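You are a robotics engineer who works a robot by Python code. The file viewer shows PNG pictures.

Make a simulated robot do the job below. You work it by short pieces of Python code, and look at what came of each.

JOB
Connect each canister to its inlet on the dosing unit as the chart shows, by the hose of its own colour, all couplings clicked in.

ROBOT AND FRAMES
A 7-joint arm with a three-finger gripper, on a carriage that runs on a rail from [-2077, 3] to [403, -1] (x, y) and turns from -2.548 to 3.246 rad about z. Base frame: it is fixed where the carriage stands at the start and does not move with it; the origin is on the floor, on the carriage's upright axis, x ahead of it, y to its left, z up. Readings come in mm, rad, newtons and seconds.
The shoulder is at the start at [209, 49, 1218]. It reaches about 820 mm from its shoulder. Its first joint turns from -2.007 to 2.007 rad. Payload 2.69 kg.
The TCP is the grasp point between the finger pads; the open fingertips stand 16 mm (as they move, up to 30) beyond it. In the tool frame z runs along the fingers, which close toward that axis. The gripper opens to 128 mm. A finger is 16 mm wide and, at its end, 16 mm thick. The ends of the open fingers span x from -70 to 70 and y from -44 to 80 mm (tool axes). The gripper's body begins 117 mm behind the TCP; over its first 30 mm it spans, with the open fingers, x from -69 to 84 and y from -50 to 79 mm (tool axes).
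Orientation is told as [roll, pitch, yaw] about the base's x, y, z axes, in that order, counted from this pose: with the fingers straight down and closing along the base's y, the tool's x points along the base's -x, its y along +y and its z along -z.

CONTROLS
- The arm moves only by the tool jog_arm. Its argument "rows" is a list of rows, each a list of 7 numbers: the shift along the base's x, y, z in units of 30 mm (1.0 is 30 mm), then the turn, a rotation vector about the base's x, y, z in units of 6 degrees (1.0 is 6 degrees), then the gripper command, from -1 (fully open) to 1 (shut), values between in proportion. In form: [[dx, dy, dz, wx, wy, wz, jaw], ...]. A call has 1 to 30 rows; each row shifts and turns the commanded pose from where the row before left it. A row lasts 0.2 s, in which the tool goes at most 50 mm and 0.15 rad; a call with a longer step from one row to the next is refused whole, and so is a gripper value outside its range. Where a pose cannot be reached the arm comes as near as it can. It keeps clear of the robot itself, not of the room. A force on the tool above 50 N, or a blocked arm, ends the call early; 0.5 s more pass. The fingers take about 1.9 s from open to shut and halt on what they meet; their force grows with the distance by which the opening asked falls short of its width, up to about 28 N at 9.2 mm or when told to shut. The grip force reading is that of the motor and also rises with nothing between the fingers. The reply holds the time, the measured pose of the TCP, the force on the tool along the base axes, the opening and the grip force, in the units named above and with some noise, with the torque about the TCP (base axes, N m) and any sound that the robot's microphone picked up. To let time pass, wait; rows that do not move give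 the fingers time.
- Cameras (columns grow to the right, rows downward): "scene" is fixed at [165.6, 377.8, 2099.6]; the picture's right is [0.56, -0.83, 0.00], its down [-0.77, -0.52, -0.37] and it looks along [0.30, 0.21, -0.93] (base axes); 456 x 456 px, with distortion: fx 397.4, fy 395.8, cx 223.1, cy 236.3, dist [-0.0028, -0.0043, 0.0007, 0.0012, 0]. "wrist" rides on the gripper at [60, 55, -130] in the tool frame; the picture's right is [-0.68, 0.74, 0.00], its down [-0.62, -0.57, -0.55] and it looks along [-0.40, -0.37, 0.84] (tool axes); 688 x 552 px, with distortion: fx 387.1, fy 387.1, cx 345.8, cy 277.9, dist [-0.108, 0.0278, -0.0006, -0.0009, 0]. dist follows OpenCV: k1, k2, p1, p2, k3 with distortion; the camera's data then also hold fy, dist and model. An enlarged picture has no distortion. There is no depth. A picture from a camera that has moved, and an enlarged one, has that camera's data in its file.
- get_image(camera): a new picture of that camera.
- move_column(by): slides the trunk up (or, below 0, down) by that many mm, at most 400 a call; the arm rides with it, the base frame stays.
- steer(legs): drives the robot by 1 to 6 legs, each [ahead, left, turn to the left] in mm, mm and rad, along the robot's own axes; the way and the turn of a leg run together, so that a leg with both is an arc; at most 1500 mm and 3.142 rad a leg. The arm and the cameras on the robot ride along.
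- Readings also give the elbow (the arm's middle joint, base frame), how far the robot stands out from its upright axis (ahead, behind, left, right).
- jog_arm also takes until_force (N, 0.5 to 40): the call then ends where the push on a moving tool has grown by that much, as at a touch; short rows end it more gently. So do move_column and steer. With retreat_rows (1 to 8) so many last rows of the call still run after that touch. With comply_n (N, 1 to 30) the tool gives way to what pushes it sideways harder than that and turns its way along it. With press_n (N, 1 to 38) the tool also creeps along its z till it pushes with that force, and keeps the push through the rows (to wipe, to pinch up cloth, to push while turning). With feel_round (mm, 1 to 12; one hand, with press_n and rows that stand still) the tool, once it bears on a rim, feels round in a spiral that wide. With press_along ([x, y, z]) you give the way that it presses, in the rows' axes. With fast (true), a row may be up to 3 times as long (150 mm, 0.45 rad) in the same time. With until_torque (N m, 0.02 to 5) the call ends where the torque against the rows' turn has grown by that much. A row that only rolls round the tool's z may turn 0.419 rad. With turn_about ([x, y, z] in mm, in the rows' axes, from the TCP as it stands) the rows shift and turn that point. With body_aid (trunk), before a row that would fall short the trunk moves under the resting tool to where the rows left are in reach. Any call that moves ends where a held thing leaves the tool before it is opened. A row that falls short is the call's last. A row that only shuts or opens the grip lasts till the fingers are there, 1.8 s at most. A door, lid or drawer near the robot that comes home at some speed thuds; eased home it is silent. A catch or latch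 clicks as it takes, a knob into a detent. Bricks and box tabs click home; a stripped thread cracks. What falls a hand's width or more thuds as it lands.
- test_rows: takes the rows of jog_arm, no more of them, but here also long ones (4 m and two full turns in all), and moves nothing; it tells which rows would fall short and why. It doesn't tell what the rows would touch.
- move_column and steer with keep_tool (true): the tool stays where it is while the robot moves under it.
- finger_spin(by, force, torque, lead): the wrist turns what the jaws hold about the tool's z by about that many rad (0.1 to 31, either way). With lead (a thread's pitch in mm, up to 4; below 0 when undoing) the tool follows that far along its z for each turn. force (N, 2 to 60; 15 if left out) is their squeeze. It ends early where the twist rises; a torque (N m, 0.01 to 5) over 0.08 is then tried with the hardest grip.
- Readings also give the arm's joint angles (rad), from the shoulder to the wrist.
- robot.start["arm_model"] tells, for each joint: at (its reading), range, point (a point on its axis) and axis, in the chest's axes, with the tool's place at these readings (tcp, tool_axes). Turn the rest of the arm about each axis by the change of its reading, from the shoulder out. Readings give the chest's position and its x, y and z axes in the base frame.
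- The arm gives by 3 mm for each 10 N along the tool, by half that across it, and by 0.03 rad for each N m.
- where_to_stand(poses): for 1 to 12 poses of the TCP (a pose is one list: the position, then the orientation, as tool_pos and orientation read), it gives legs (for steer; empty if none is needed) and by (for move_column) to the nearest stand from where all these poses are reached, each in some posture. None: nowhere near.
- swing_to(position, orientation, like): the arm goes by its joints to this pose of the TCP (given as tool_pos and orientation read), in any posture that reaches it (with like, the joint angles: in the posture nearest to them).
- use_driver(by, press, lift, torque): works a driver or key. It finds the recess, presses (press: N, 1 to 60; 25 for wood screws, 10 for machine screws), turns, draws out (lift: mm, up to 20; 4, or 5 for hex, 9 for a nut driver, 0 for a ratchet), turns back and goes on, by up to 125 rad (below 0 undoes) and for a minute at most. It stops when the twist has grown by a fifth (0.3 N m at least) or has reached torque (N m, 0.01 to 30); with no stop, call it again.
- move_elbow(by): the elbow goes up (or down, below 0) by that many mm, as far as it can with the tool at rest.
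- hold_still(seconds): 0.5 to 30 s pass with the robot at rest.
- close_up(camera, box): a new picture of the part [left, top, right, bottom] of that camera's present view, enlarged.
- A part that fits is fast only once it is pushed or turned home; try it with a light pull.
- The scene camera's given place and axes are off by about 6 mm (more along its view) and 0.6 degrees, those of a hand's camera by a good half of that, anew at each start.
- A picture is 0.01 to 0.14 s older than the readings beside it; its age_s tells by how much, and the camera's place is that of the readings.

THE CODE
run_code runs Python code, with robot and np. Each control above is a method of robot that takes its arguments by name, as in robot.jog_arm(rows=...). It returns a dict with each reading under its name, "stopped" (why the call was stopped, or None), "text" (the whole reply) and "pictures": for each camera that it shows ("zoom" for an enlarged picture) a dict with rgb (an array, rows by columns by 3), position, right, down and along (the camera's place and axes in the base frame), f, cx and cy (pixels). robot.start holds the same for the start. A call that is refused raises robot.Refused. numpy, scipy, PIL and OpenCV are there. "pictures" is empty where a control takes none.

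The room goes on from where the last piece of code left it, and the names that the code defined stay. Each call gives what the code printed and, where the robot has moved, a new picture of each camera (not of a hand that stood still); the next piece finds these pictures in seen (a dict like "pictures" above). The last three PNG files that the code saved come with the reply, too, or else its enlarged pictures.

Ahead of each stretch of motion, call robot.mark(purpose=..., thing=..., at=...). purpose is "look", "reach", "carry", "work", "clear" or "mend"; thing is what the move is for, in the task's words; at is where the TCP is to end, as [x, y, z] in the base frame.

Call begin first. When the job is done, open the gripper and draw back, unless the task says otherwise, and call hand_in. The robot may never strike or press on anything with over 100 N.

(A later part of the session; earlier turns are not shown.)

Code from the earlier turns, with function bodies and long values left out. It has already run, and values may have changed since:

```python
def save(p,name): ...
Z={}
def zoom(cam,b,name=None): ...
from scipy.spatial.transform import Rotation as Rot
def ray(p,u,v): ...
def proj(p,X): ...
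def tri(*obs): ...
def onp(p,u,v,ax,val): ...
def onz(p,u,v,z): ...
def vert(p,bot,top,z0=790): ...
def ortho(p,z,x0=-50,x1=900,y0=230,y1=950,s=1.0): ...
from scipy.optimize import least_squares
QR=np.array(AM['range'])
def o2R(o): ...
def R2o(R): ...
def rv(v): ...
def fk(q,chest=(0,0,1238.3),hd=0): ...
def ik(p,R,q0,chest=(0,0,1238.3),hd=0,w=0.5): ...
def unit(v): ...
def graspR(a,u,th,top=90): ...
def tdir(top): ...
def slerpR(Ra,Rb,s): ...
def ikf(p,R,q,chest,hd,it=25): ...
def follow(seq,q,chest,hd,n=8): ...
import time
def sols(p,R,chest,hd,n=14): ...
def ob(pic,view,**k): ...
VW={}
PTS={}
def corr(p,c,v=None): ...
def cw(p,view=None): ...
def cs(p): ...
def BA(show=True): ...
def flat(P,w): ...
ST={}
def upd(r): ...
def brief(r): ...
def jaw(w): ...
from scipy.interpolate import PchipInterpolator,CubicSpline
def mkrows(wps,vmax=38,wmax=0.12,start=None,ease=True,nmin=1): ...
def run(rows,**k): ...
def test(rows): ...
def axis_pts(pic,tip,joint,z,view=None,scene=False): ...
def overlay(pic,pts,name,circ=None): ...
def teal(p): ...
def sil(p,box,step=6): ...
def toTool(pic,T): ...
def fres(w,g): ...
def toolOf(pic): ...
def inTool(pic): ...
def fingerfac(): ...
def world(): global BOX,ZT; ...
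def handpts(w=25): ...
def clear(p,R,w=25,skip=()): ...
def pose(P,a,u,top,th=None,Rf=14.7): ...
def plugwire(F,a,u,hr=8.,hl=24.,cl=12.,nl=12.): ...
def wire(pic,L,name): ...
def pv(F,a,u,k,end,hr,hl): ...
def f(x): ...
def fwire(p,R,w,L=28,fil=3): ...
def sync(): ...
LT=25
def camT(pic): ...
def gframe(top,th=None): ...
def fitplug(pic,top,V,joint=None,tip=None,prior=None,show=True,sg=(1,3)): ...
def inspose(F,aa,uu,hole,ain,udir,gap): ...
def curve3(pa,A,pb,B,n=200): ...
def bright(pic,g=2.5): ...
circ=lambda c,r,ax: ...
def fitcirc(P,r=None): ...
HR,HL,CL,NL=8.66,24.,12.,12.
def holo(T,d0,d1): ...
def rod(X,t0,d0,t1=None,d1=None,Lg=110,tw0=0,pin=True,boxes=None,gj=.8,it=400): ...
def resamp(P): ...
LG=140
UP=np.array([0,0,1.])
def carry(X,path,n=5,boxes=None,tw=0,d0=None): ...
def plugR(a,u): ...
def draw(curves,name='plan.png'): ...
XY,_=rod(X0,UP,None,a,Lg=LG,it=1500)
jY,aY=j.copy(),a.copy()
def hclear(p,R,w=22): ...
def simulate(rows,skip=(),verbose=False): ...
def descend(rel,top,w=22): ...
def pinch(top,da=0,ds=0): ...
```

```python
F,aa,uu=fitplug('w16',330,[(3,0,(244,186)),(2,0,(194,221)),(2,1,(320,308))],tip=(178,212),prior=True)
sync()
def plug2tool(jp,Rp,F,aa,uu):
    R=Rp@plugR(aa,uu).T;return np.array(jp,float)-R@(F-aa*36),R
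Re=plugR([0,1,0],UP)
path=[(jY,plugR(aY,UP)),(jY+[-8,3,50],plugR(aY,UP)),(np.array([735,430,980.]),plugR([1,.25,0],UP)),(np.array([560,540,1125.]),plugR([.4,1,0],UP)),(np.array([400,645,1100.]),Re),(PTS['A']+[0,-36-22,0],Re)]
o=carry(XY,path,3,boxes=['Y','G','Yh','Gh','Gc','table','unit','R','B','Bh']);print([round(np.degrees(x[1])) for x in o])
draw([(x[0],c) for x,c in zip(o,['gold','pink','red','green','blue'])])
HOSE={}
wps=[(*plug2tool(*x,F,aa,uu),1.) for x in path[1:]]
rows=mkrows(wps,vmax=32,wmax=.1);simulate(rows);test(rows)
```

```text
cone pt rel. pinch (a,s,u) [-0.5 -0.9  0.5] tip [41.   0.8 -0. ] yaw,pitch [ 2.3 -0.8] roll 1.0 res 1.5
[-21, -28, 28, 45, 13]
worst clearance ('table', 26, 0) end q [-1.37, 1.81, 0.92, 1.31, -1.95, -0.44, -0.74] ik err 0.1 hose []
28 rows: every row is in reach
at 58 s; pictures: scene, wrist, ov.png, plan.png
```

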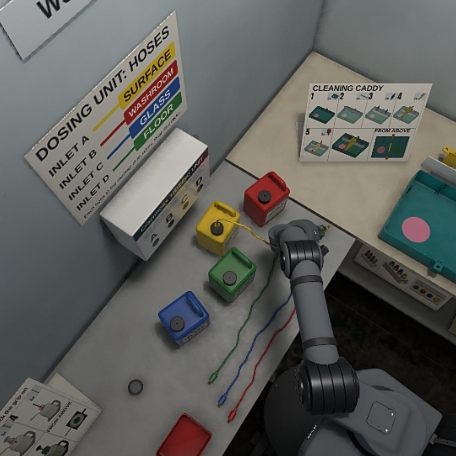

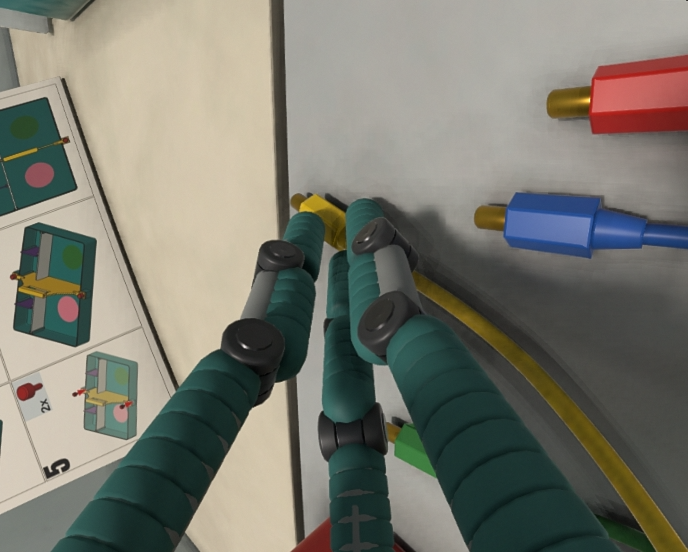

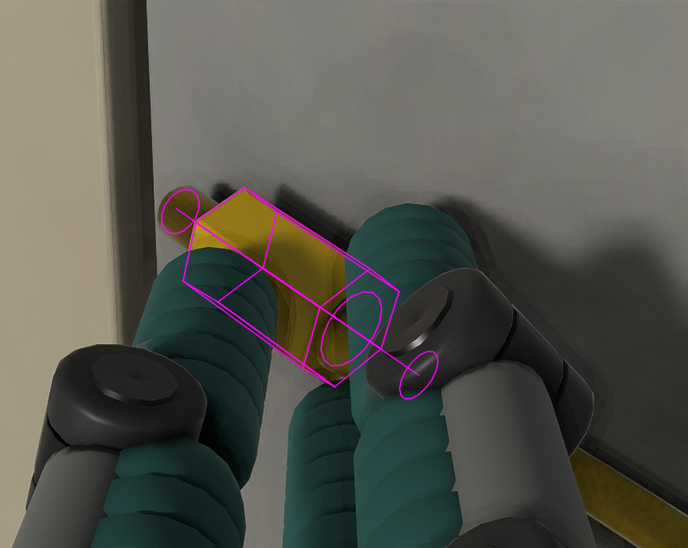

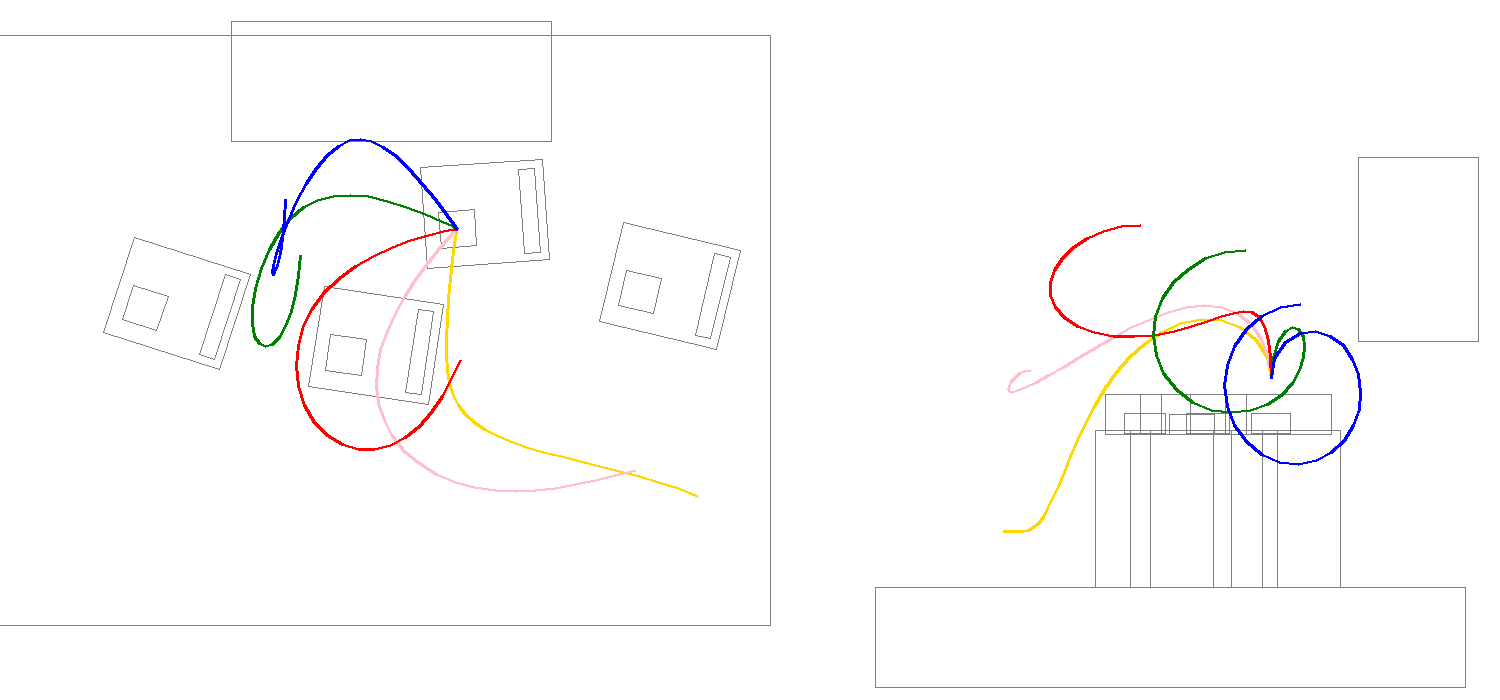

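```python
path[2]=(np.array([775,425,985.]),plugR([1,.15,0],UP))
path[4]=(np.array([392,650,1085.]),Re)
wps=[(*plug2tool(*x,F,aa,uu),1.) for x in path[1:5]]
rows=mkrows(wps,vmax=32,wmax=.1);simulate(rows);t=robot.test_rows(rows=rows)['text'];print(t)
if 'every row' in t:
    robot.mark(purpose="carry",thing="yellow hose, free coupling to inlet A",at=[float(x) for x in plug2tool(PTS['A']+[0,-56,0],Re,F,aa,uu)[0]])
    run(rows)
    zoom('wrist',[200,140,400,300],'w17');zoom('scene',[120,180,280,340],'s17')
```

```text
worst clearance ('table', 26, 0) end q [-1.42, 1.92, 0.73, 1.52, -1.88, -0.48, -0.85] ik err 0.1 hose []
every row is in reach
t 63.7 p [388.7, 644.6, 1108.0] o [-0.48, 0.649, -2.306] F [-0.7, -0.2, 0.1] T [-0.01, -0.01, 0.0] w 14.3 ff 27.5 q [-1.44, 1.94, 0.74, 1.51, -1.87, -0.47, -0.85] cz 1239.2 STOP None ["joints allow a turn about the tool's z of: [6.283, -1.745]"]
at 64 s; pictures: scene, wrist, w17.png, s17.png
```

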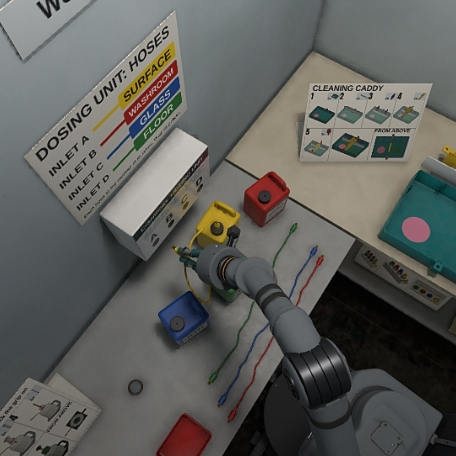

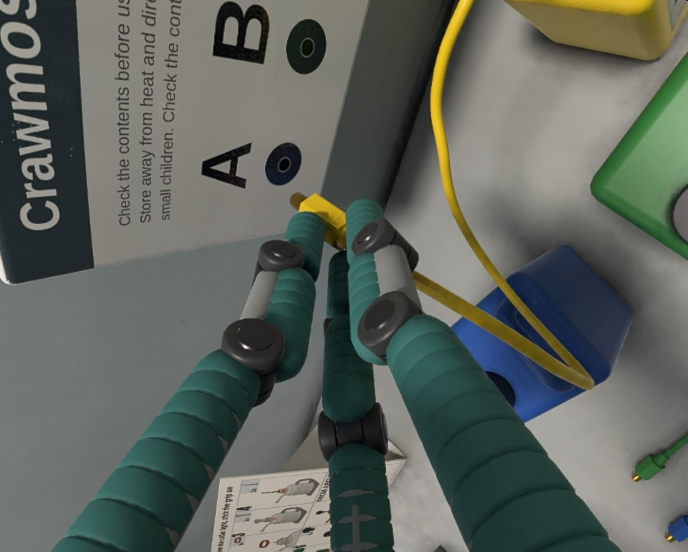

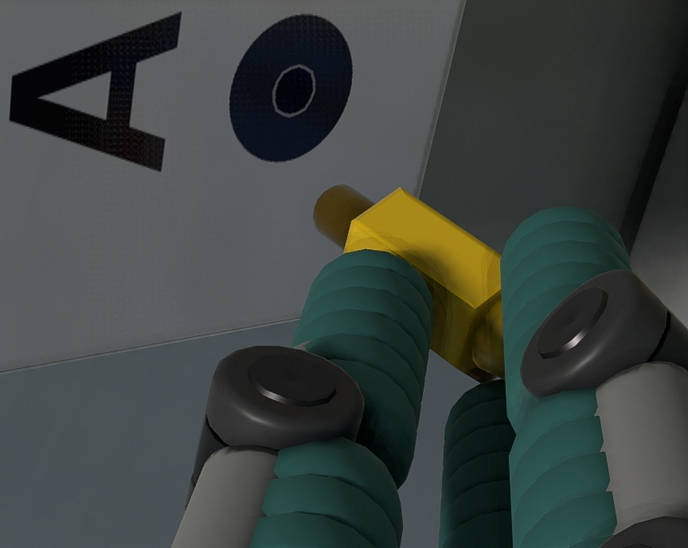

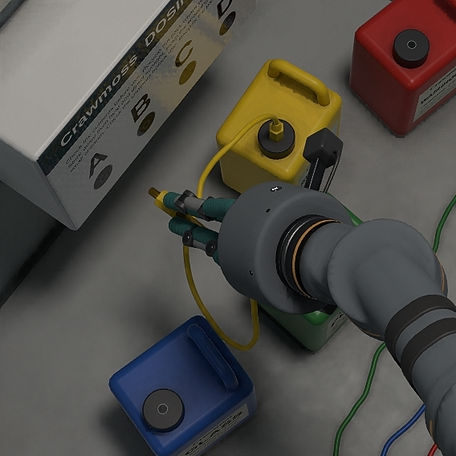

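```python
zoom('wrist',[265,15,345,79],'w17B');zoom('scene',[148,226,198,276],'s17b')
ob('w17','w17',A=(294,91))
BA(False);print(PTS['A'],VW['w17'][:3])
F,aa,uu=fitplug('w17',330,[(3,0,(401,187)),(2,0,(352,222)),(2,1,(476,309))],tip=(335,211),prior=True)
p,R=toolOf(Z['w17']);print(p,ST['r']['tool_pos'])
wire(bright(cs('s17b')),plugwire(p+R@F,R@aa,R@uu,HR,HL,CL,NL)+[circ(PTS['A'],5,1)],'ov2');save(Z['w17B'],'w17B.png')
```

```text
[ 384.9  758.  1046.3] [ 0.3  0.  -0.1]
cone pt rel. pinch (a,s,u) [ 0.  -0.8 -0.1] tip [41.5  0.4 -0.4] yaw,pitch [ 1.7 -0.5] roll 1.3 res 1.3
[ 389.9  645.3 1108.5] [388.7, 644.6, 1108.0]
at 64 s; pictures: ov.png, ov2.png, w17B.png
```

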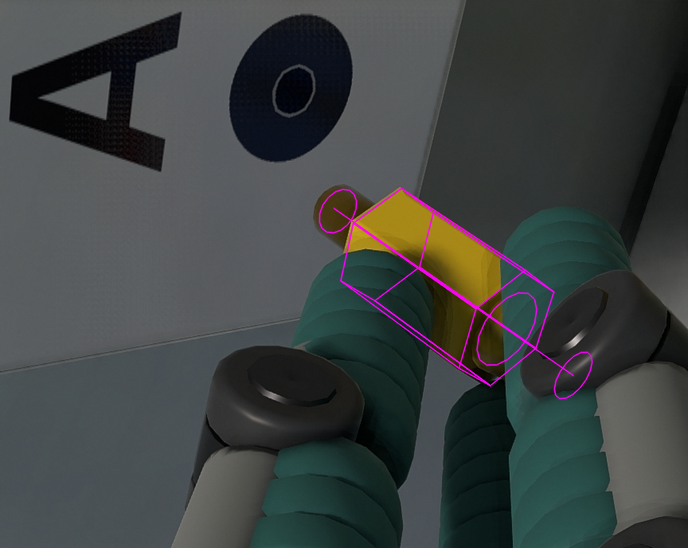

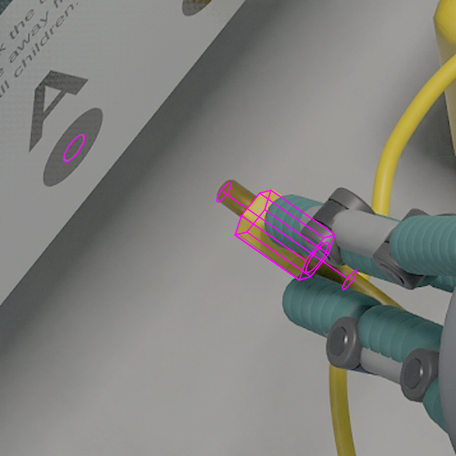

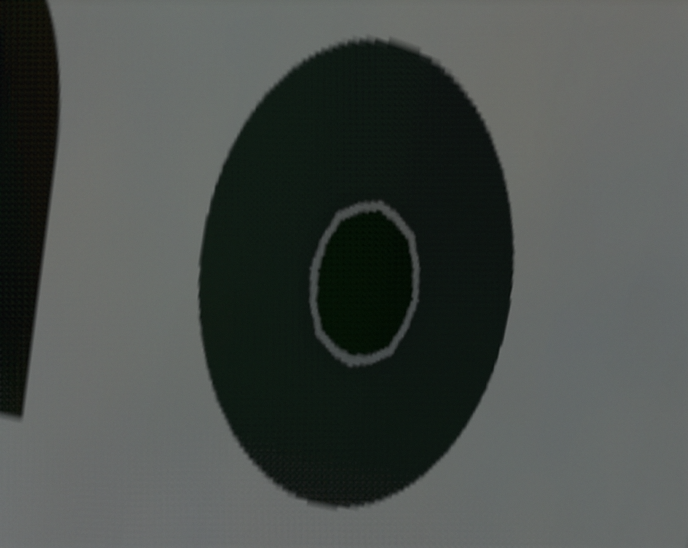

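```python
ob('w17B','w17',B=(364.5,283));BA(False)
def sync():
    pic=robot.get_image(camera='wrist')['pictures']['wrist'];p,R=toolOf(pic)
    ST['p']=(p+np.array(ST['r']['tool_pos']))/2;ST['R']=slerpR(R,o2R(ST['r']['orientation']),.5);return pic
sync()
pc,Rc=inspose(F,aa,uu,PTS['A'],[0,1,0],UP,8)
run(mkrows([(pc+[0,-18,4],Rc,1.),(pc,Rc,1.)],vmax=16))
zoom('wrist',[245,150,345,230],'w18');zoom('scene',[140,220,180,260],'s18');save(bright(Z['w18']),'w18.png');save(bright(Z['s18']),'s18.png')
```

```text
t 65.6 p [385.7, 697.3, 1068.2] o [-0.471, 0.637, -2.291] F [0.0, -0.6, 0.2] T [0.01, -0.03, -0.01] w 14.3 ff 27.7 q [-1.31, 1.76, 0.89, 1.36, -1.93, -0.44, -0.78] cz 1235.5 STOP None ["joints allow a turn about the tool's z of: [5.236, -3.142]"]
at 66 s; pictures: scene, wrist, w18.png, s18.png
```

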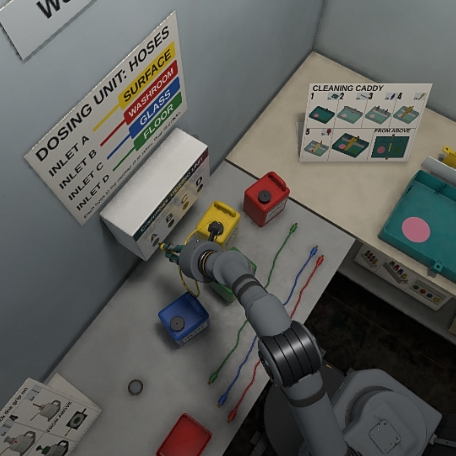

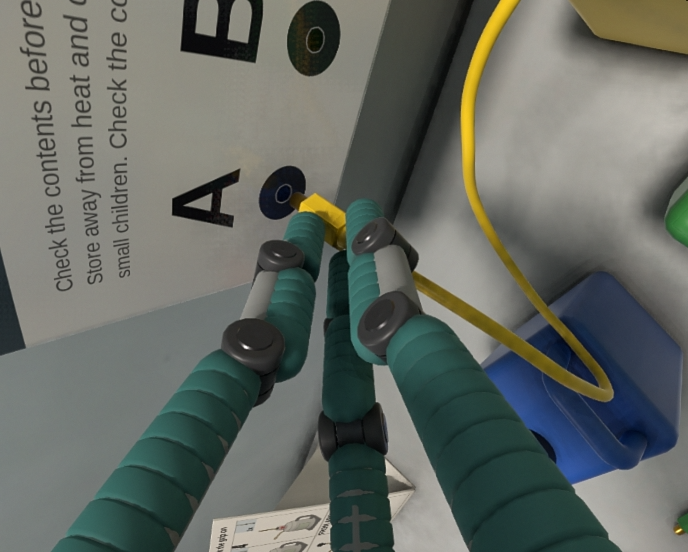

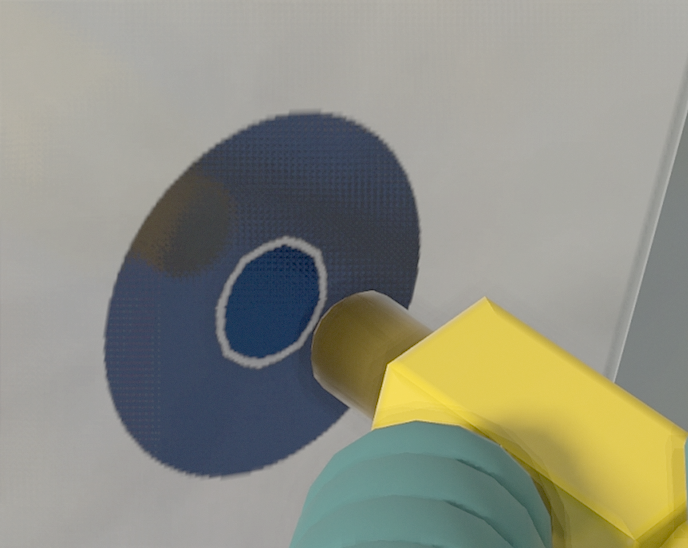

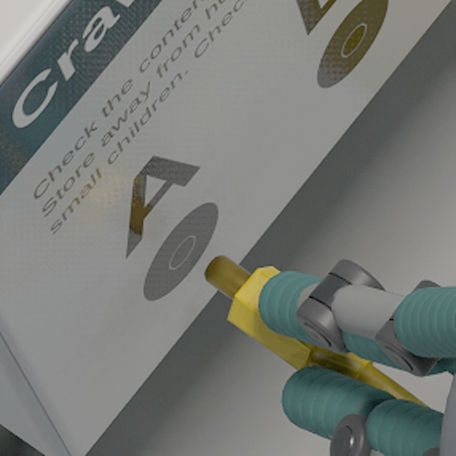

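```python
def offs(wp,sp,hw,hs,tw,ts):
    h,eh=tri((cw(wp),*hw),(cs(sp),*hs));t,et=tri((cw(wp),*tw),(cs(sp),*ts));print('hole',h,eh,'tip',t,et,'hole-tip',h-t);return h-t
d=offs('w18','s18',(272,302),(182.5,251.5),(351,340),(213.5,268))
F,aa,uu=fitplug('w18',330,[(3,0,(487,296)),(2,0,(388,364)),(2,1,(637,539))],tip=(351,340),prior=True)
p,R=toolOf(Z['w18']);print('model tip',p+R@(F+aa*NL),(R@aa).round(3).tolist(),'hole on plane',onp(cw('w18'),272,302,1,PTS['A'][1]))
wire(bright(cs('s18')),plugwire(p+R@F,R@aa,R@uu,HR,HL,CL,NL)+[circ(PTS['A'],5,1)],'ov2')
```

```text
hole [ 385.2  758.3 1046.4] [0.1 0.1] tip [ 386.3  749.4 1046.3] [0.2 0.2] hole-tip [-1.1  8.9  0.1]
cone pt rel. pinch (a,s,u) [-1.  -1.6  1.4] tip [40.4 -0.4  1. ] yaw,pitch [ 1.6 -0.5] roll 0.3 res 1.6
model tip [ 387.1  748.8 1047.4] [0.007, 1.0, -0.004] hole on plane [ 385.4  758.2 1046.6]
at 66 s; pictures: ov.png, ov2.png
```

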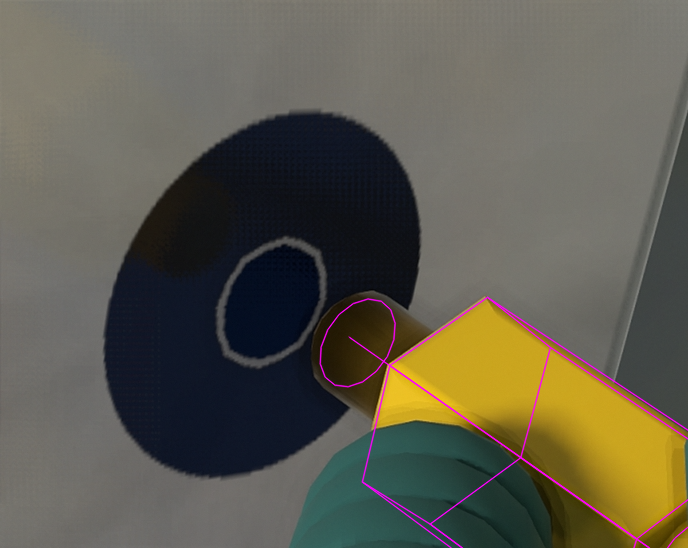

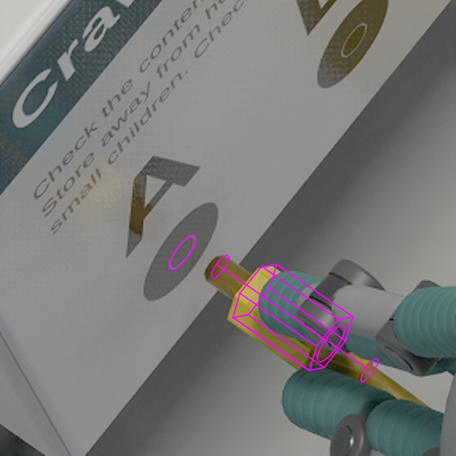

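```python
def insert(d,ain,thing):
    """d: hole - tip (base); ain: direction of insertion"""
    ain=np.array(ain,float);gap=d@ain;lat=d-ain*gap;p0=np.array(ST['r']['tool_pos']);sync();p0=ST['p'].copy()
    robot.mark(purpose="work",thing=thing,at=[float(x) for x in p0+d+ain*12])
    n=max(2,int(np.ceil((gap-2)/4)))
    rows=[[*((lat+ain*(gap-2))/n/30),0,0,0,1]]*n+[[*(ain*2/30),0,0,0,1]]*7
    r=run(rows,until_force=5);sync();depth=(ST['p']-p0)@ain-gap;print('depth',round(depth,1))
    if depth<3.5 or 'snap' in r['text']: return r
    r=run([[*(ain*1.5/30),0,0,0,1]]*int(np.ceil((12-depth+5.5)/1.5)),until_force=22);sync();print('depth',round((ST['p']-p0)@ain-gap,1))
    return r
r=insert(d,[0,1,0],"push yellow hose coupling into inlet A")
zoom('wrist',[245,150,345,230],'w19');zoom('scene',[140,220,180,260],'s19');save(bright(Z['w19']),'w19.png');save(bright(Z['s19']),'s19.png')
```

```text
t 67.8 p [382.2, 711.3, 1068.2] o [-0.472, 0.637, -2.284] F [0.4, -0.5, -0.1] T [0.01, -0.04, -0.02] w 14.0 ff 27.2 q [-1.25, 1.68, 0.9, 1.34, -1.95, -0.44, -0.75] cz 1235.7 STOP stopped in row 8: the force on the tool changed by as much as was asked; the commanded pose now lies on the row's line, as far along as the tool got ["joints allow a turn about the tool's z of: [5.236, -3.142]", "stopped in row 8: the force on the tool changed by as much as was asked; the commanded pose now lies on the row's line, as far along as the tool got"]
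depth 5.4
t 70.0 p [383.7, 716.7, 1069.3] o [-0.462, 0.628, -2.274] F [-1.0, -13.6, 0.1] T [-0.38, 0.04, 0.07] w 14.0 ff 27.8 q [-1.18, 1.6, 0.9, 1.35, -2.0, -0.45, -0.7] cz 1236.2 STOP None ["joints allow a turn about the tool's z of: [6.283, -3.142]", 'heard: snap']
depth 10.7
at 70 s; pictures: scene, wrist, w19.png, s19.png
```

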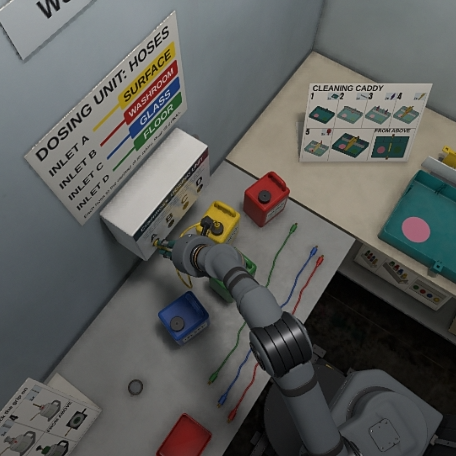

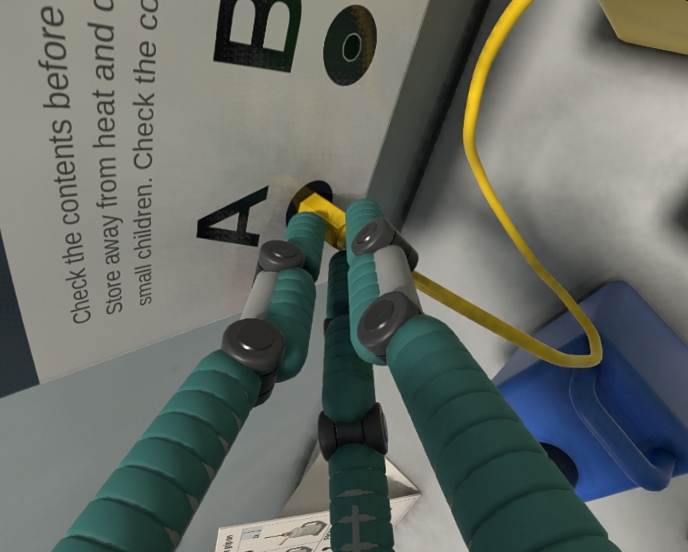

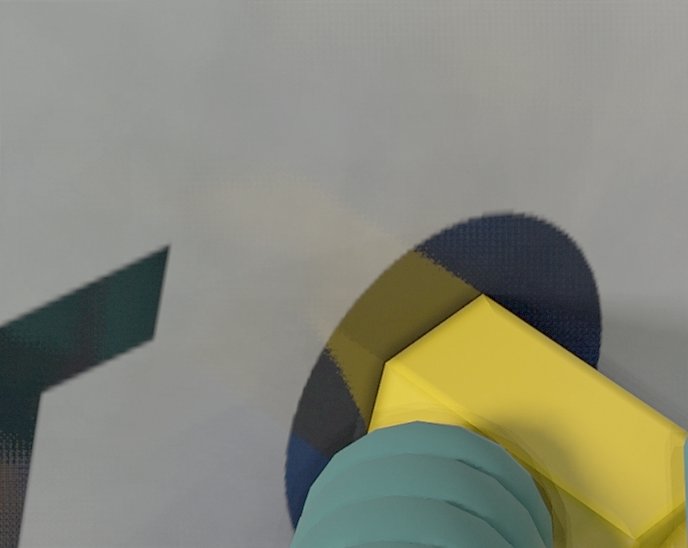

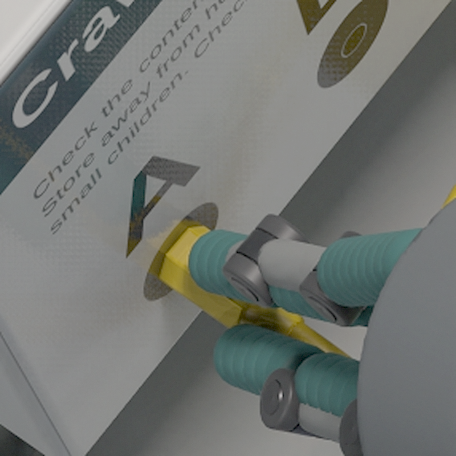

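```python
def pulltest(ain,thing):
    ain=np.array(ain,float);f0=-np.array(ST['r']['force'])@ain;dist=(max(f0,0)+3.2)*.56;n=4
    robot.mark(purpose="work",thing=thing,at=[float(x) for x in ST['p']])
    return run([[*(-ain*dist/n/30),0,0,0,1]]*n+[[0,0,0,0,0,0,1]]*2)
pulltest([0,1,0],"light pull on the inlet A coupling")
zoom('wrist',[245,150,345,230],'w20');save(bright(Z['w20']),'w20.png')
BX=['Y','G','Yh','Gh','Gc','table','unit','R','B','Bh','Rh','Yc']
def arch(capk,jp,ad):
    c=PTS['cap'+capk]+[0,0,36];h=np.array(jp,float)-c;h[2]=0
    X,_=resamp([c,c+h*.15+[0,0,55],c+h*.4+[0,0,0],c+h*.65+[0,0,-160],jp]);return rod(X,UP,None,unit(ad),Lg=LG,it=1500,boxes=BX)[0]
cur=[];t_=time.time();SIM={}
for name,capk,jp,ad,inl,col,mid in (('g','G',[790,470,769],[1,-.1,0],'D','green',[(np.array([760,470,985.]),plugR([1,.2,0],UP)),(np.array([660,570,1090.]),plugR([.5,1,0],UP))]),
   ('b','B',[560,400,769],[1,-.3,0],'C','blue',[(np.array([550,410,1000.]),plugR([1,.2,0],UP)),(np.array([530,570,1120.]),plugR([.4,1,0],UP))]),
   ('r','R',[440,400,769],[-1,-.3,0],'B','red',[(np.array([450,410,1000.]),plugR([-1,.2,0],UP)),(np.array([460,570,1120.]),plugR([-.4,1,0],UP))])):
    X=arch(capk,jp,ad);path=[(np.array(jp,float),plugR(ad,UP))]+mid+[(PTS[inl]+[0,-108,35],Re),(PTS[inl]+[0,-36,0],Re)]
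    o=carry(X,path,3,boxes=BX);cur+=[(X,'light'+col if col!='red' else 'pink'),(o[-1][0],col)];SIM[name]=o
draw(cur);print(time.time()-t_)
```

```text
t 71.3 p [383.5, 716.3, 1069.0] o [-0.475, 0.638, -2.284] F [1.1, 1.6, 0.5] T [0.01, -0.03, 0.03] w 14.0 ff 26.8 q [-1.23, 1.65, 0.9, 1.34, -1.96, -0.44, -0.74] cz 1236.6 STOP None ['mean force: [0.38, 2.38, -0.57]', "joints allow a turn about the tool's z of: [5.236, -3.142]"]
13.304805040359497
at 71 s; pictures: scene, wrist, w20.png, plan.png
```

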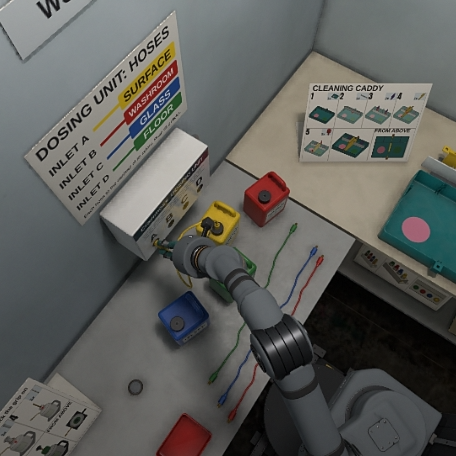

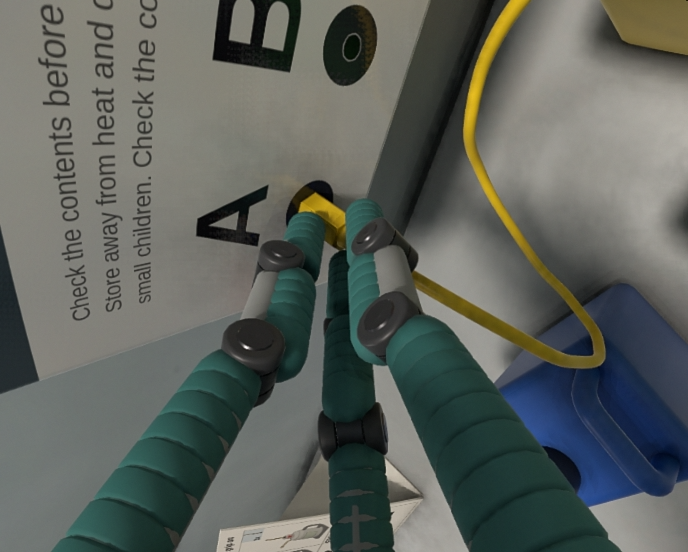

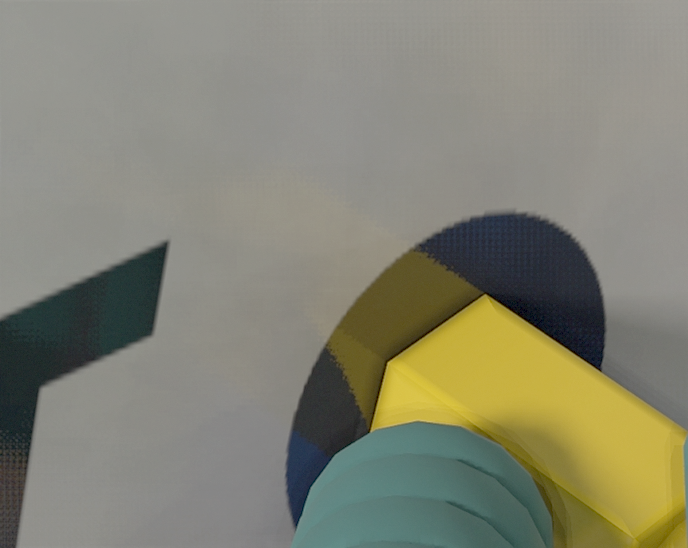

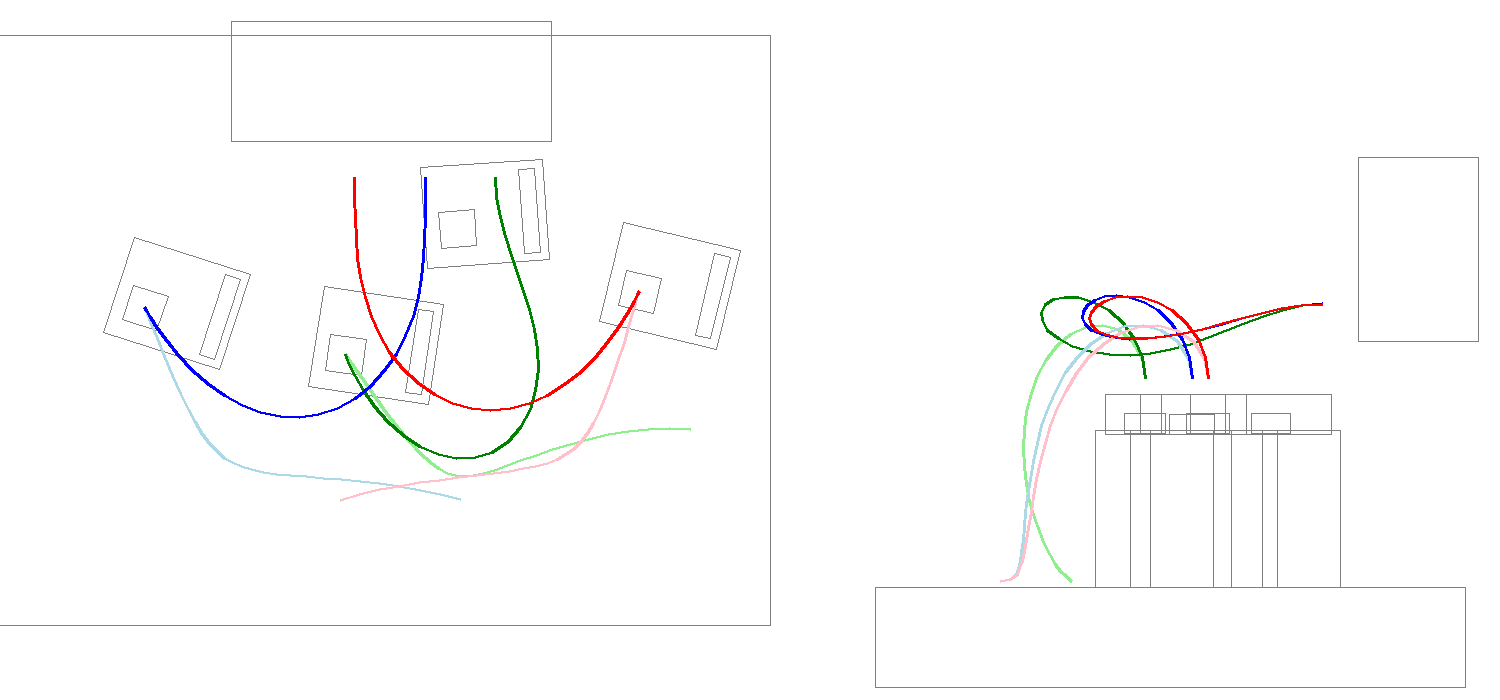

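```python
sync();p,R=ST['p'],ST['R']
jg,ag,L=axis_pts('w3_g',(429,57),(276,430),769,'w3');print(jg,ag.round(3).tolist(),L,PTS['gLj'])
jg=np.r_[PTS['gLj'][:2],769.2]
pg,Rg=pose(jg+ag*6.5,ag,UP,90);pre=pg-50*Rg[:,2]+[0,0,8];print(clear(pg,Rg))
def leave(p,R,wps,w=30,back=60):
    return [[0,0,0,0,0,0,jaw(w)]]+mkrows([(p-back*R[:,2],R,jaw(w))]+wps,vmax=36,wmax=.125,start=(p,R,jaw(w)))
for mid in ([300,500,1080],[330,520,1100]):
    wps=[(mid,slerpR(R,Rg,.6),jaw(26)),(pre+[5,0,90],Rg,jaw(22)),(pre,Rg,jaw(22))]
    rows=leave(p,R,wps);simulate(rows);t=robot.test_rows(rows=rows[:30])['text'];print(len(rows),t)
print(np.degrees(Rot.from_matrix(Rg@R.T).as_rotvec()))
```

```text
[209.6 427.3 769. ] [-0.999, 0.035, 0.0] 47.42167502859186 [209.7 427.3 768.8]
[('table', 14), ('B', 36), ('Bh', 44)]
worst clearance ('unit', 15, 0) end q [-0.58, 1.27, 1.32, 1.89, -2.01, -0.84, 1.71] ik err 0.2 hose []
31 every row is in reach
worst clearance ('unit', 15, 0) end q [-0.59, 1.28, 1.32, 1.88, -2.01, -0.85, 1.72] ik err 0.1 hose []
31 every row is in reach
[ -71.9   75.  -134.8]
at 71 s; pictures: scene, wrist
```

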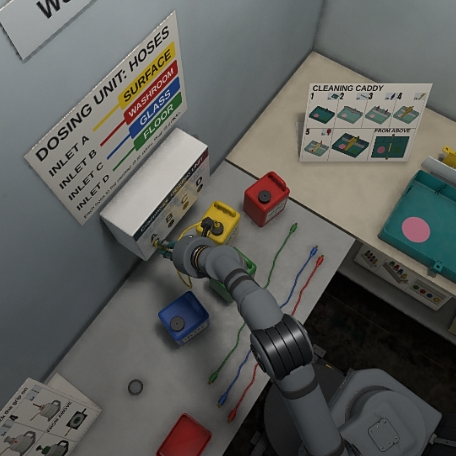

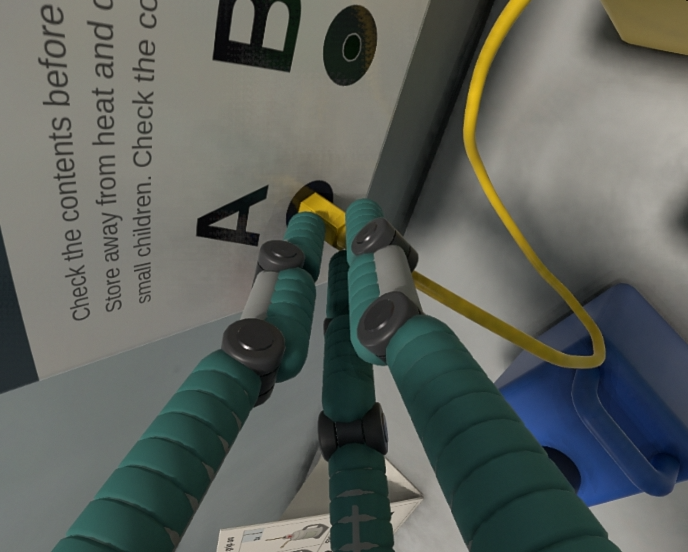

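```python
a0,s0,u0=gframe(90);Fn=np.array([0,0,LT])-7.3*tdir(90)+a0*29.5
def qsim(rows,p,R,q):
    em=0;Q=[]
    for r_ in rows:
        p=p+np.array(r_[:3])*30;R=rv(np.array(r_[3:6])*np.radians(6))@R;q2,e=ikf(p,R,q,ST['chest'],ST['hd']);em=max(em,e);Q.append(abs(q2-q).max());q=q2
    print('end q',np.round(q,2).tolist(),'err',round(em,1),'max step',round(max(Q),2));return q
pc,Rc=inspose(Fn,a0,u0,PTS['capG'],[0,0,-1],[-1,.1,0],15)
w2=[(pg+[5,0,60],Rg,1.),([290,440,1000],slerpR(Rg,Rc,.5),1.),(pc+[-10,-25,45],Rc,1.),(pc,Rc,1.)]
r2=mkrows(w2,vmax=32,start=(pg,Rg,1.))
for q in (np.array([-0.59,1.28,1.45,1.75,-2.01,-0.85,1.72]),np.array([-.6,1.3,1.5,1.7,.6,1,-1.9])):
    q,e=ikf(pg,Rg,q,ST['chest'],ST['hd']);print(np.round(q,2).tolist());qsim(r2,pg,Rg,q)
```

```text
[-0.69, 1.3, 1.47, 1.77, -1.9, -0.83, 1.66]
end q [-1.38, 1.39, 0.79, 1.48, -2.86, -0.82, 3.0] err 361.2 max step 0.45
[-0.74, 1.36, 1.48, 1.74, 0.76, 0.85, -1.88]
end q [-0.85, 0.83, 0.92, 1.69, -1.38, 1.11, 0.6] err 0.3 max step 0.36
at 71 s; pictures: none, as the robot has not moved
```

```python
def swingcheck(qa,qb,w=22):
    out=[]
    for s in np.linspace(0,1,11):
        pp,RR,_=fk(qa+(qb-qa)*s,ST['chest'],ST['hd']);out.append((pp.round(0).tolist(),clear(pp,RR,w)[0],hclear(pp,RR,w) if HOSE else ''))
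    for o_ in out: print(o_)
HOSE={'y':carry(XY,[(jY,plugR(aY,UP)),(np.array([775,425,985.]),plugR([1,.15,0],UP)),(np.array([560,540,1125.]),plugR([.4,1,0],UP)),(np.array([392,650,1085.]),Re),(PTS['A']+[0,-36,0],Re)],3,boxes=BX)[-1][0]}
pr=p-75*R[:,2]+[0,-25,0];qa,_=ikf(pr,R,ST['q'],ST['chest'],ST['hd'])
pa=pre+[10,0,110]
qb,e=ikf(pa,Rg,np.array([-.9,1.5,1.1,2.1,.4,.8,-1.7]),ST['chest'],ST['hd']);print(np.round(qa,2).tolist(),np.round(qb,2).tolist(),e)
swingcheck(qa,qb)
```

```text
[-1.4, 1.91, 0.68, 1.56, -1.93, -0.51, -0.79] [-0.72, 1.44, 0.97, 1.99, 0.42, 1.05, -1.68] 0.0011089819953286476
([384.0, 639.0, 1122.0], ('unit', 96), {'y': 65})
([427.0, 646.0, 1109.0], ('unit', 90), {'y': 54})
([473.0, 632.0, 1084.0], ('unit', 106), {'y': 78})
([508.0, 598.0, 1048.0], ('Gh', 74), {'y': 68})
([525.0, 549.0, 1007.0], ('Gh', 35), {'y': 97})
([517.0, 494.0, 966.0], ('Gh', 6), {'y': 152})
([485.0, 443.0, 933.0], ('G', 30), {'y': 175})
([432.0, 404.0, 913.0], ('G', 65), {'y': 187})
([369.0, 386.0, 910.0], ('G', 82), {'y': 190})
([308.0, 394.0, 922.0], ('B', 95), {'y': 184})
([260.0, 426.0, 946.0], ('Bh', 76), {'y': 171})
at 71 s; pictures: none, as the robot has not moved
```

```python
def bestswing(qa,targets,w=22,branch=1,qg=None):
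    res=[]
    for pa,Ra in targets:
        for q1 in (-1.5,-1.1,-.7,-.3,.2):
            g=np.array([q1,.45-1.15*q1,.9,2.0,.6-q1*0,.9*branch,-1.8]) if qg is None else np.r_[q1,.45-1.15*q1,qg[2:]]
            qb,e=ikf(np.array(pa,float),Ra,g,ST['chest'],ST['hd'],40)
            if e>1 or qb[5]*branch<0: continue
            P=[fk(qa+(qb-qa)*s,ST['chest'],ST['hd'])[:2] for s in np.linspace(0,1,11)]
            L=sum(np.linalg.norm(P[i+1][0]-P[i][0]) for i in range(10));c=min(clear(*x,w)[0][1] for x in P)
            res.append((L,c,np.array(pa,float),Ra,qb))
    return res
T=[(pre+[10,0,h],slerpR(R,Rg,s)) for h in (160,220,280) for s in (1,)]+[([300,500,1100],slerpR(R,Rg,.75)),([280,470,1060],graspR(ag,UP,55,90)),([260,440,1020],graspR([-1,.5,0],UP,44,90)),([280,480,1060],graspR([-1,1,0],UP,44,90))]
res=bestswing(qa,T)
for L,c,pa_,Ra_,qb in res: print(round(L),round(L+np.linalg.norm(pa_-pre)),c,pa_,np.round(qb,2).tolist())
```

```text
668 828 48 [260.  425.9 996.3] [-1.11, 1.82, 0.92, 1.71, 0.2, 1.38, -1.56]
639 799 39 [260.  425.9 996.3] [-0.82, 1.55, 0.83, 1.96, 0.29, 1.22, -1.61]
607 767 31 [260.  425.9 996.3] [-0.56, 1.27, 0.77, 2.16, 0.41, 1.08, -1.66]
570 730 29 [260.  425.9 996.3] [-0.29, 0.93, 0.73, 2.33, 0.58, 0.96, -1.74]
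521 682 19 [260.  425.9 996.3] [0.09, 0.36, 0.71, 2.49, 0.91, 0.87, -1.87]
684 904 78 [ 260.   425.9 1056.3] [-1.1, 1.81, 0.76, 1.73, 0.12, 1.53, -1.53]
654 875 71 [ 260.   425.9 1056.3] [-0.79, 1.52, 0.65, 1.99, 0.19, 1.37, -1.57]
619 839 63 [ 260.   425.9 1056.3] [-0.52, 1.22, 0.56, 2.19, 0.29, 1.24, -1.59]
577 797 58 [ 260.   425.9 1056.3] [-0.25, 0.87, 0.5, 2.36, 0.43, 1.12, -1.6]
517 737 53 [ 260.   425.9 1056.3] [0.14, 0.28, 0.45, 2.51, 0.7, 1.01, -1.62]
712 992 91 [ 260.   425.9 1116.3] [-1.06, 1.78, 0.61, 1.72, 0.02, 1.71, -1.52]
683 963 91 [ 260.   425.9 1116.3] [-0.75, 1.48, 0.48, 1.97, 0.09, 1.57, -1.53]
647 927 89 [ 260.   425.9 1116.3] [-0.47, 1.16, 0.37, 2.18, 0.17, 1.45, -1.53]
601 882 85 [ 260.   425.9 1116.3] [-0.19, 0.8, 0.28, 2.34, 0.29, 1.34, -1.49]
537 817 75 [ 260.   425.9 1116.3] [0.18, 0.22, 0.21, 2.46, 0.49, 1.21, -1.41]
579 857 77 [ 300.  500. 1100.] [-1.01, 1.51, 0.68, 1.4, -0.15, 1.61, -1.81]
538 816 77 [ 300.  500. 1100.] [-0.75, 1.23, 0.54, 1.66, -0.07, 1.46, -1.77]
499 777 73 [ 300.  500. 1100.] [-0.49, 0.92, 0.44, 1.85, 0.0, 1.34, -1.72]
462 741 64 [ 300.  500. 1100.] [-0.23, 0.57, 0.36, 1.99, 0.08, 1.24, -1.65]
434 712 47 [ 300.  500. 1100.] [0.11, 0.06, 0.31, 2.07, 0.17, 1.15, -1.51]
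746 976 66 [ 280.  470. 1060.] [-0.89, 1.63, 0.94, 1.5, 0.06, 1.81, -1.66]
709 939 53 [ 280.  470. 1060.] [-0.61, 1.35, 0.84, 1.76, 0.15, 1.64, -1.68]
671 902 41 [ 280.  470. 1060.] [-0.37, 1.07, 0.76, 1.96, 0.26, 1.5, -1.68]
632 862 28 [ 280.  470. 1060.] [-0.11, 0.74, 0.71, 2.12, 0.39, 1.38, -1.69]
582 812 22 [ 280.  470. 1060.] [0.24, 0.23, 0.67, 2.24, 0.6, 1.27, -1.7]
647 831 61 [ 260.  440. 1020.] [-1.25, 2.03, 0.77, 1.94, 0.55, 1.17, -1.41]
641 825 55 [ 260.  440. 1020.] [-0.96, 1.79, 0.7, 2.15, 0.62, 1.08, -1.52]
625 810 47 [ 260.  440. 1020.] [-0.69, 1.53, 0.64, 2.35, 0.73, 0.99, -1.64]
598 783 43 [ 260.  440. 1020.] [-0.4, 1.21, 0.6, 2.54, 0.93, 0.89, -1.81]
594 779 44 [ 260.  440. 1020.] [-0.37, 1.16, 0.59, 2.57, 0.96, 0.89, -1.83]
597 830 81 [ 280.  480. 1060.] [-1.28, 2.05, 0.63, 2.01, 0.79, 1.06, -1.2]
602 834 82 [ 280.  480. 1060.] [-1.01, 1.82, 0.55, 2.21, 0.85, 1.02, -1.33]
597 829 75 [ 280.  480. 1060.] [-0.74, 1.58, 0.47, 2.39, 0.94, 0.97, -1.46]
582 814 70 [ 280.  480. 1060.] [-0.5, 1.31, 0.41, 2.56, 1.07, 0.93, -1.59]
582 814 70 [ 280.  480. 1060.] [-0.5, 1.31, 0.41, 2.56, 1.06, 0.93, -1.58]
at 71 s; pictures: none, as the robot has not moved
```

```python
def flippath(qa,qb,pts,n=16):
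    P=np.array(pts,float);t=np.r_[0,np.cumsum(np.linalg.norm(np.diff(P,axis=0),axis=1))];f=PchipInterpolator(t/t[-1],P);out=[];q=qa.copy()
    for s in np.linspace(0,1,n+1)[1:]:
        ql=qa+(qb-qa)*s
        sol=least_squares(lambda x:np.r_[fk(np.r_[x,ql[4:]],ST['chest'],ST['hd'])[0]-f(s),3*(x-ql[:4])],np.clip(q[:4],QR[:4,0]+1e-3,QR[:4,1]-1e-3),bounds=(QR[:4,0],QR[:4,1]));q=np.r_[sol.x,ql[4:]]
        pp,RR,_=fk(q,ST['chest'],ST['hd']);out.append((f(s),RR,q))
    return out
def coarse(wps,p0,R0_):
    rows=[]
    for p1,R1,jw in wps: rows.append([*((np.array(p1)-p0)/30),*(Rot.from_matrix(R1@R0_.T).as_rotvec()/np.radians(6)),jw]);p0,R0_=np.array(p1,float),R1
    return rows
pr=p-60*R[:,2];qa,_=ikf(pr,R,ST['q'],ST['chest'],ST['hd'])
pa=pre+[5,0,60];qb,e=ikf(pa,Rg,np.array([-.6,1.3,1.1,2.1,.7,.85,-1.8]),ST['chest'],ST['hd'])
fp=flippath(qa,qb,[pr,[350,560,1110],[280,445,1020],pa],12)
wps=[(x[0],x[1],jaw(30-8*(i+1)/12)) for i,x in enumerate(fp[:-1])]+[(pa,Rg,jaw(22)),(pre,Rg,jaw(22))]
rows=leave(p,R,wps);simulate(rows);print(len(rows))
print([np.round(x[1][:,2],2).tolist() for x in fp])
print(robot.test_rows(rows=coarse([(pr,R,0)]+wps+[(pg,Rg,0)]+w2,p,R))['text'])
```

```text
worst clearance ('unit', 15, 0) end q [-0.24, 0.83, 1.33, 2.08, 1.04, 0.75, -2.13] ik err 0.4 hose [7, 11, 31, 44, 52, 65, 80, 94, 109, 124, 138, 152, 165, 177, 187, 197, 203, 205, 205, 200, 193, 185, 179, 173, 170, 169, 164, 158, 154, 151, 151]
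31
[[0.05, 0.69, -0.72], [0.11, 0.67, -0.73], [0.17, 0.63, -0.75], [0.22, 0.58, -0.79], [0.24, 0.5, -0.83], [0.23, 0.39, -0.89], [0.18, 0.26, -0.95], [0.09, 0.13, -0.99], [-0.05, 0.02, -1.0], [-0.24, -0.07, -0.97], [-0.48, -0.09, -0.87], [-0.69, 0.02, -0.72]]
every row is in reach
at 71 s; pictures: scene, wrist
```

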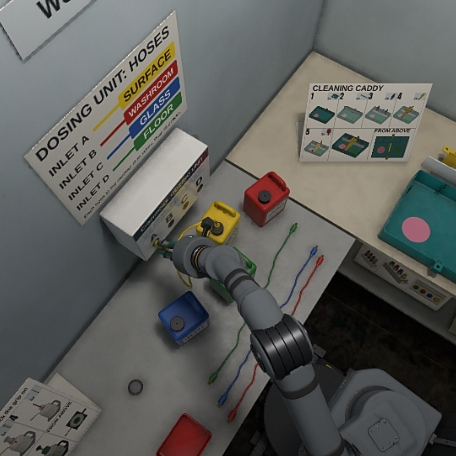

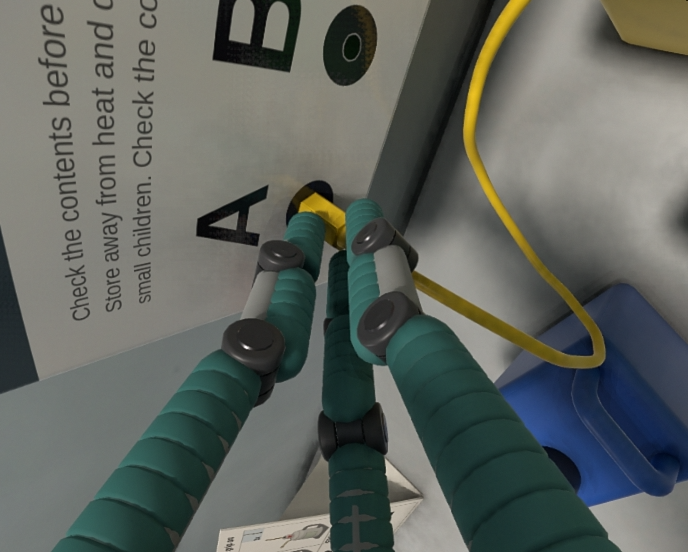

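```python
def release(thing,back=60,w=30):
    sync();p,R=ST['p'],ST['R'];pr=p-back*R[:,2]
    robot.mark(purpose="clear",thing=thing,at=[float(x) for x in pr])
    return run([[0,0,0,0,0,0,jaw(w)]]+mkrows([(pr,R,jaw(w))],vmax=24,start=(p,R,jaw(w))))
release("inlet A coupling")
zoom('scene',[120,180,280,340],'s21')
sync()
robot.mark(purpose="reach",thing="green hose, left coupling",at=[float(x) for x in pg])
rows=mkrows(wps,vmax=38,wmax=.13);print(len(rows));run(rows)
zoom('wrist',[265,110,425,270],'w22')
wire(cw('w22'),plugwire(jg+ag*36,ag,UP,HR,HL,CL,NL),'ov');save(Z['w22'],'w22.png')
```

```text
t 73.4 p [383.3, 672.2, 1111.5] o [-0.475, 0.638, -2.286] F [-0.3, -0.1, -0.3] T [0.01, 0.0, -0.01] w 29.5 ff 0.0 q [-1.29, 1.77, 0.74, 1.49, -1.96, -0.48, -0.74] cz 1236.6 STOP None ["joints allow a turn about the tool's z of: [6.283, -2.793]"]
27
t 79.3 p [250.9, 426.6, 836.3] o [0.775, -0.004, 1.538] F [-0.2, 0.4, 0.2] T [0.02, -0.02, 0.01] w 22.8 ff 0.2 q [-0.36, 1.0, 1.32, 2.02, 0.89, 0.78, -2.03] cz 1235.4 STOP None ["joints allow a turn about the tool's z of: [5.411, -1.222]"]
at 79 s; pictures: scene, wrist, s21.png, ov.png, w22.png
```

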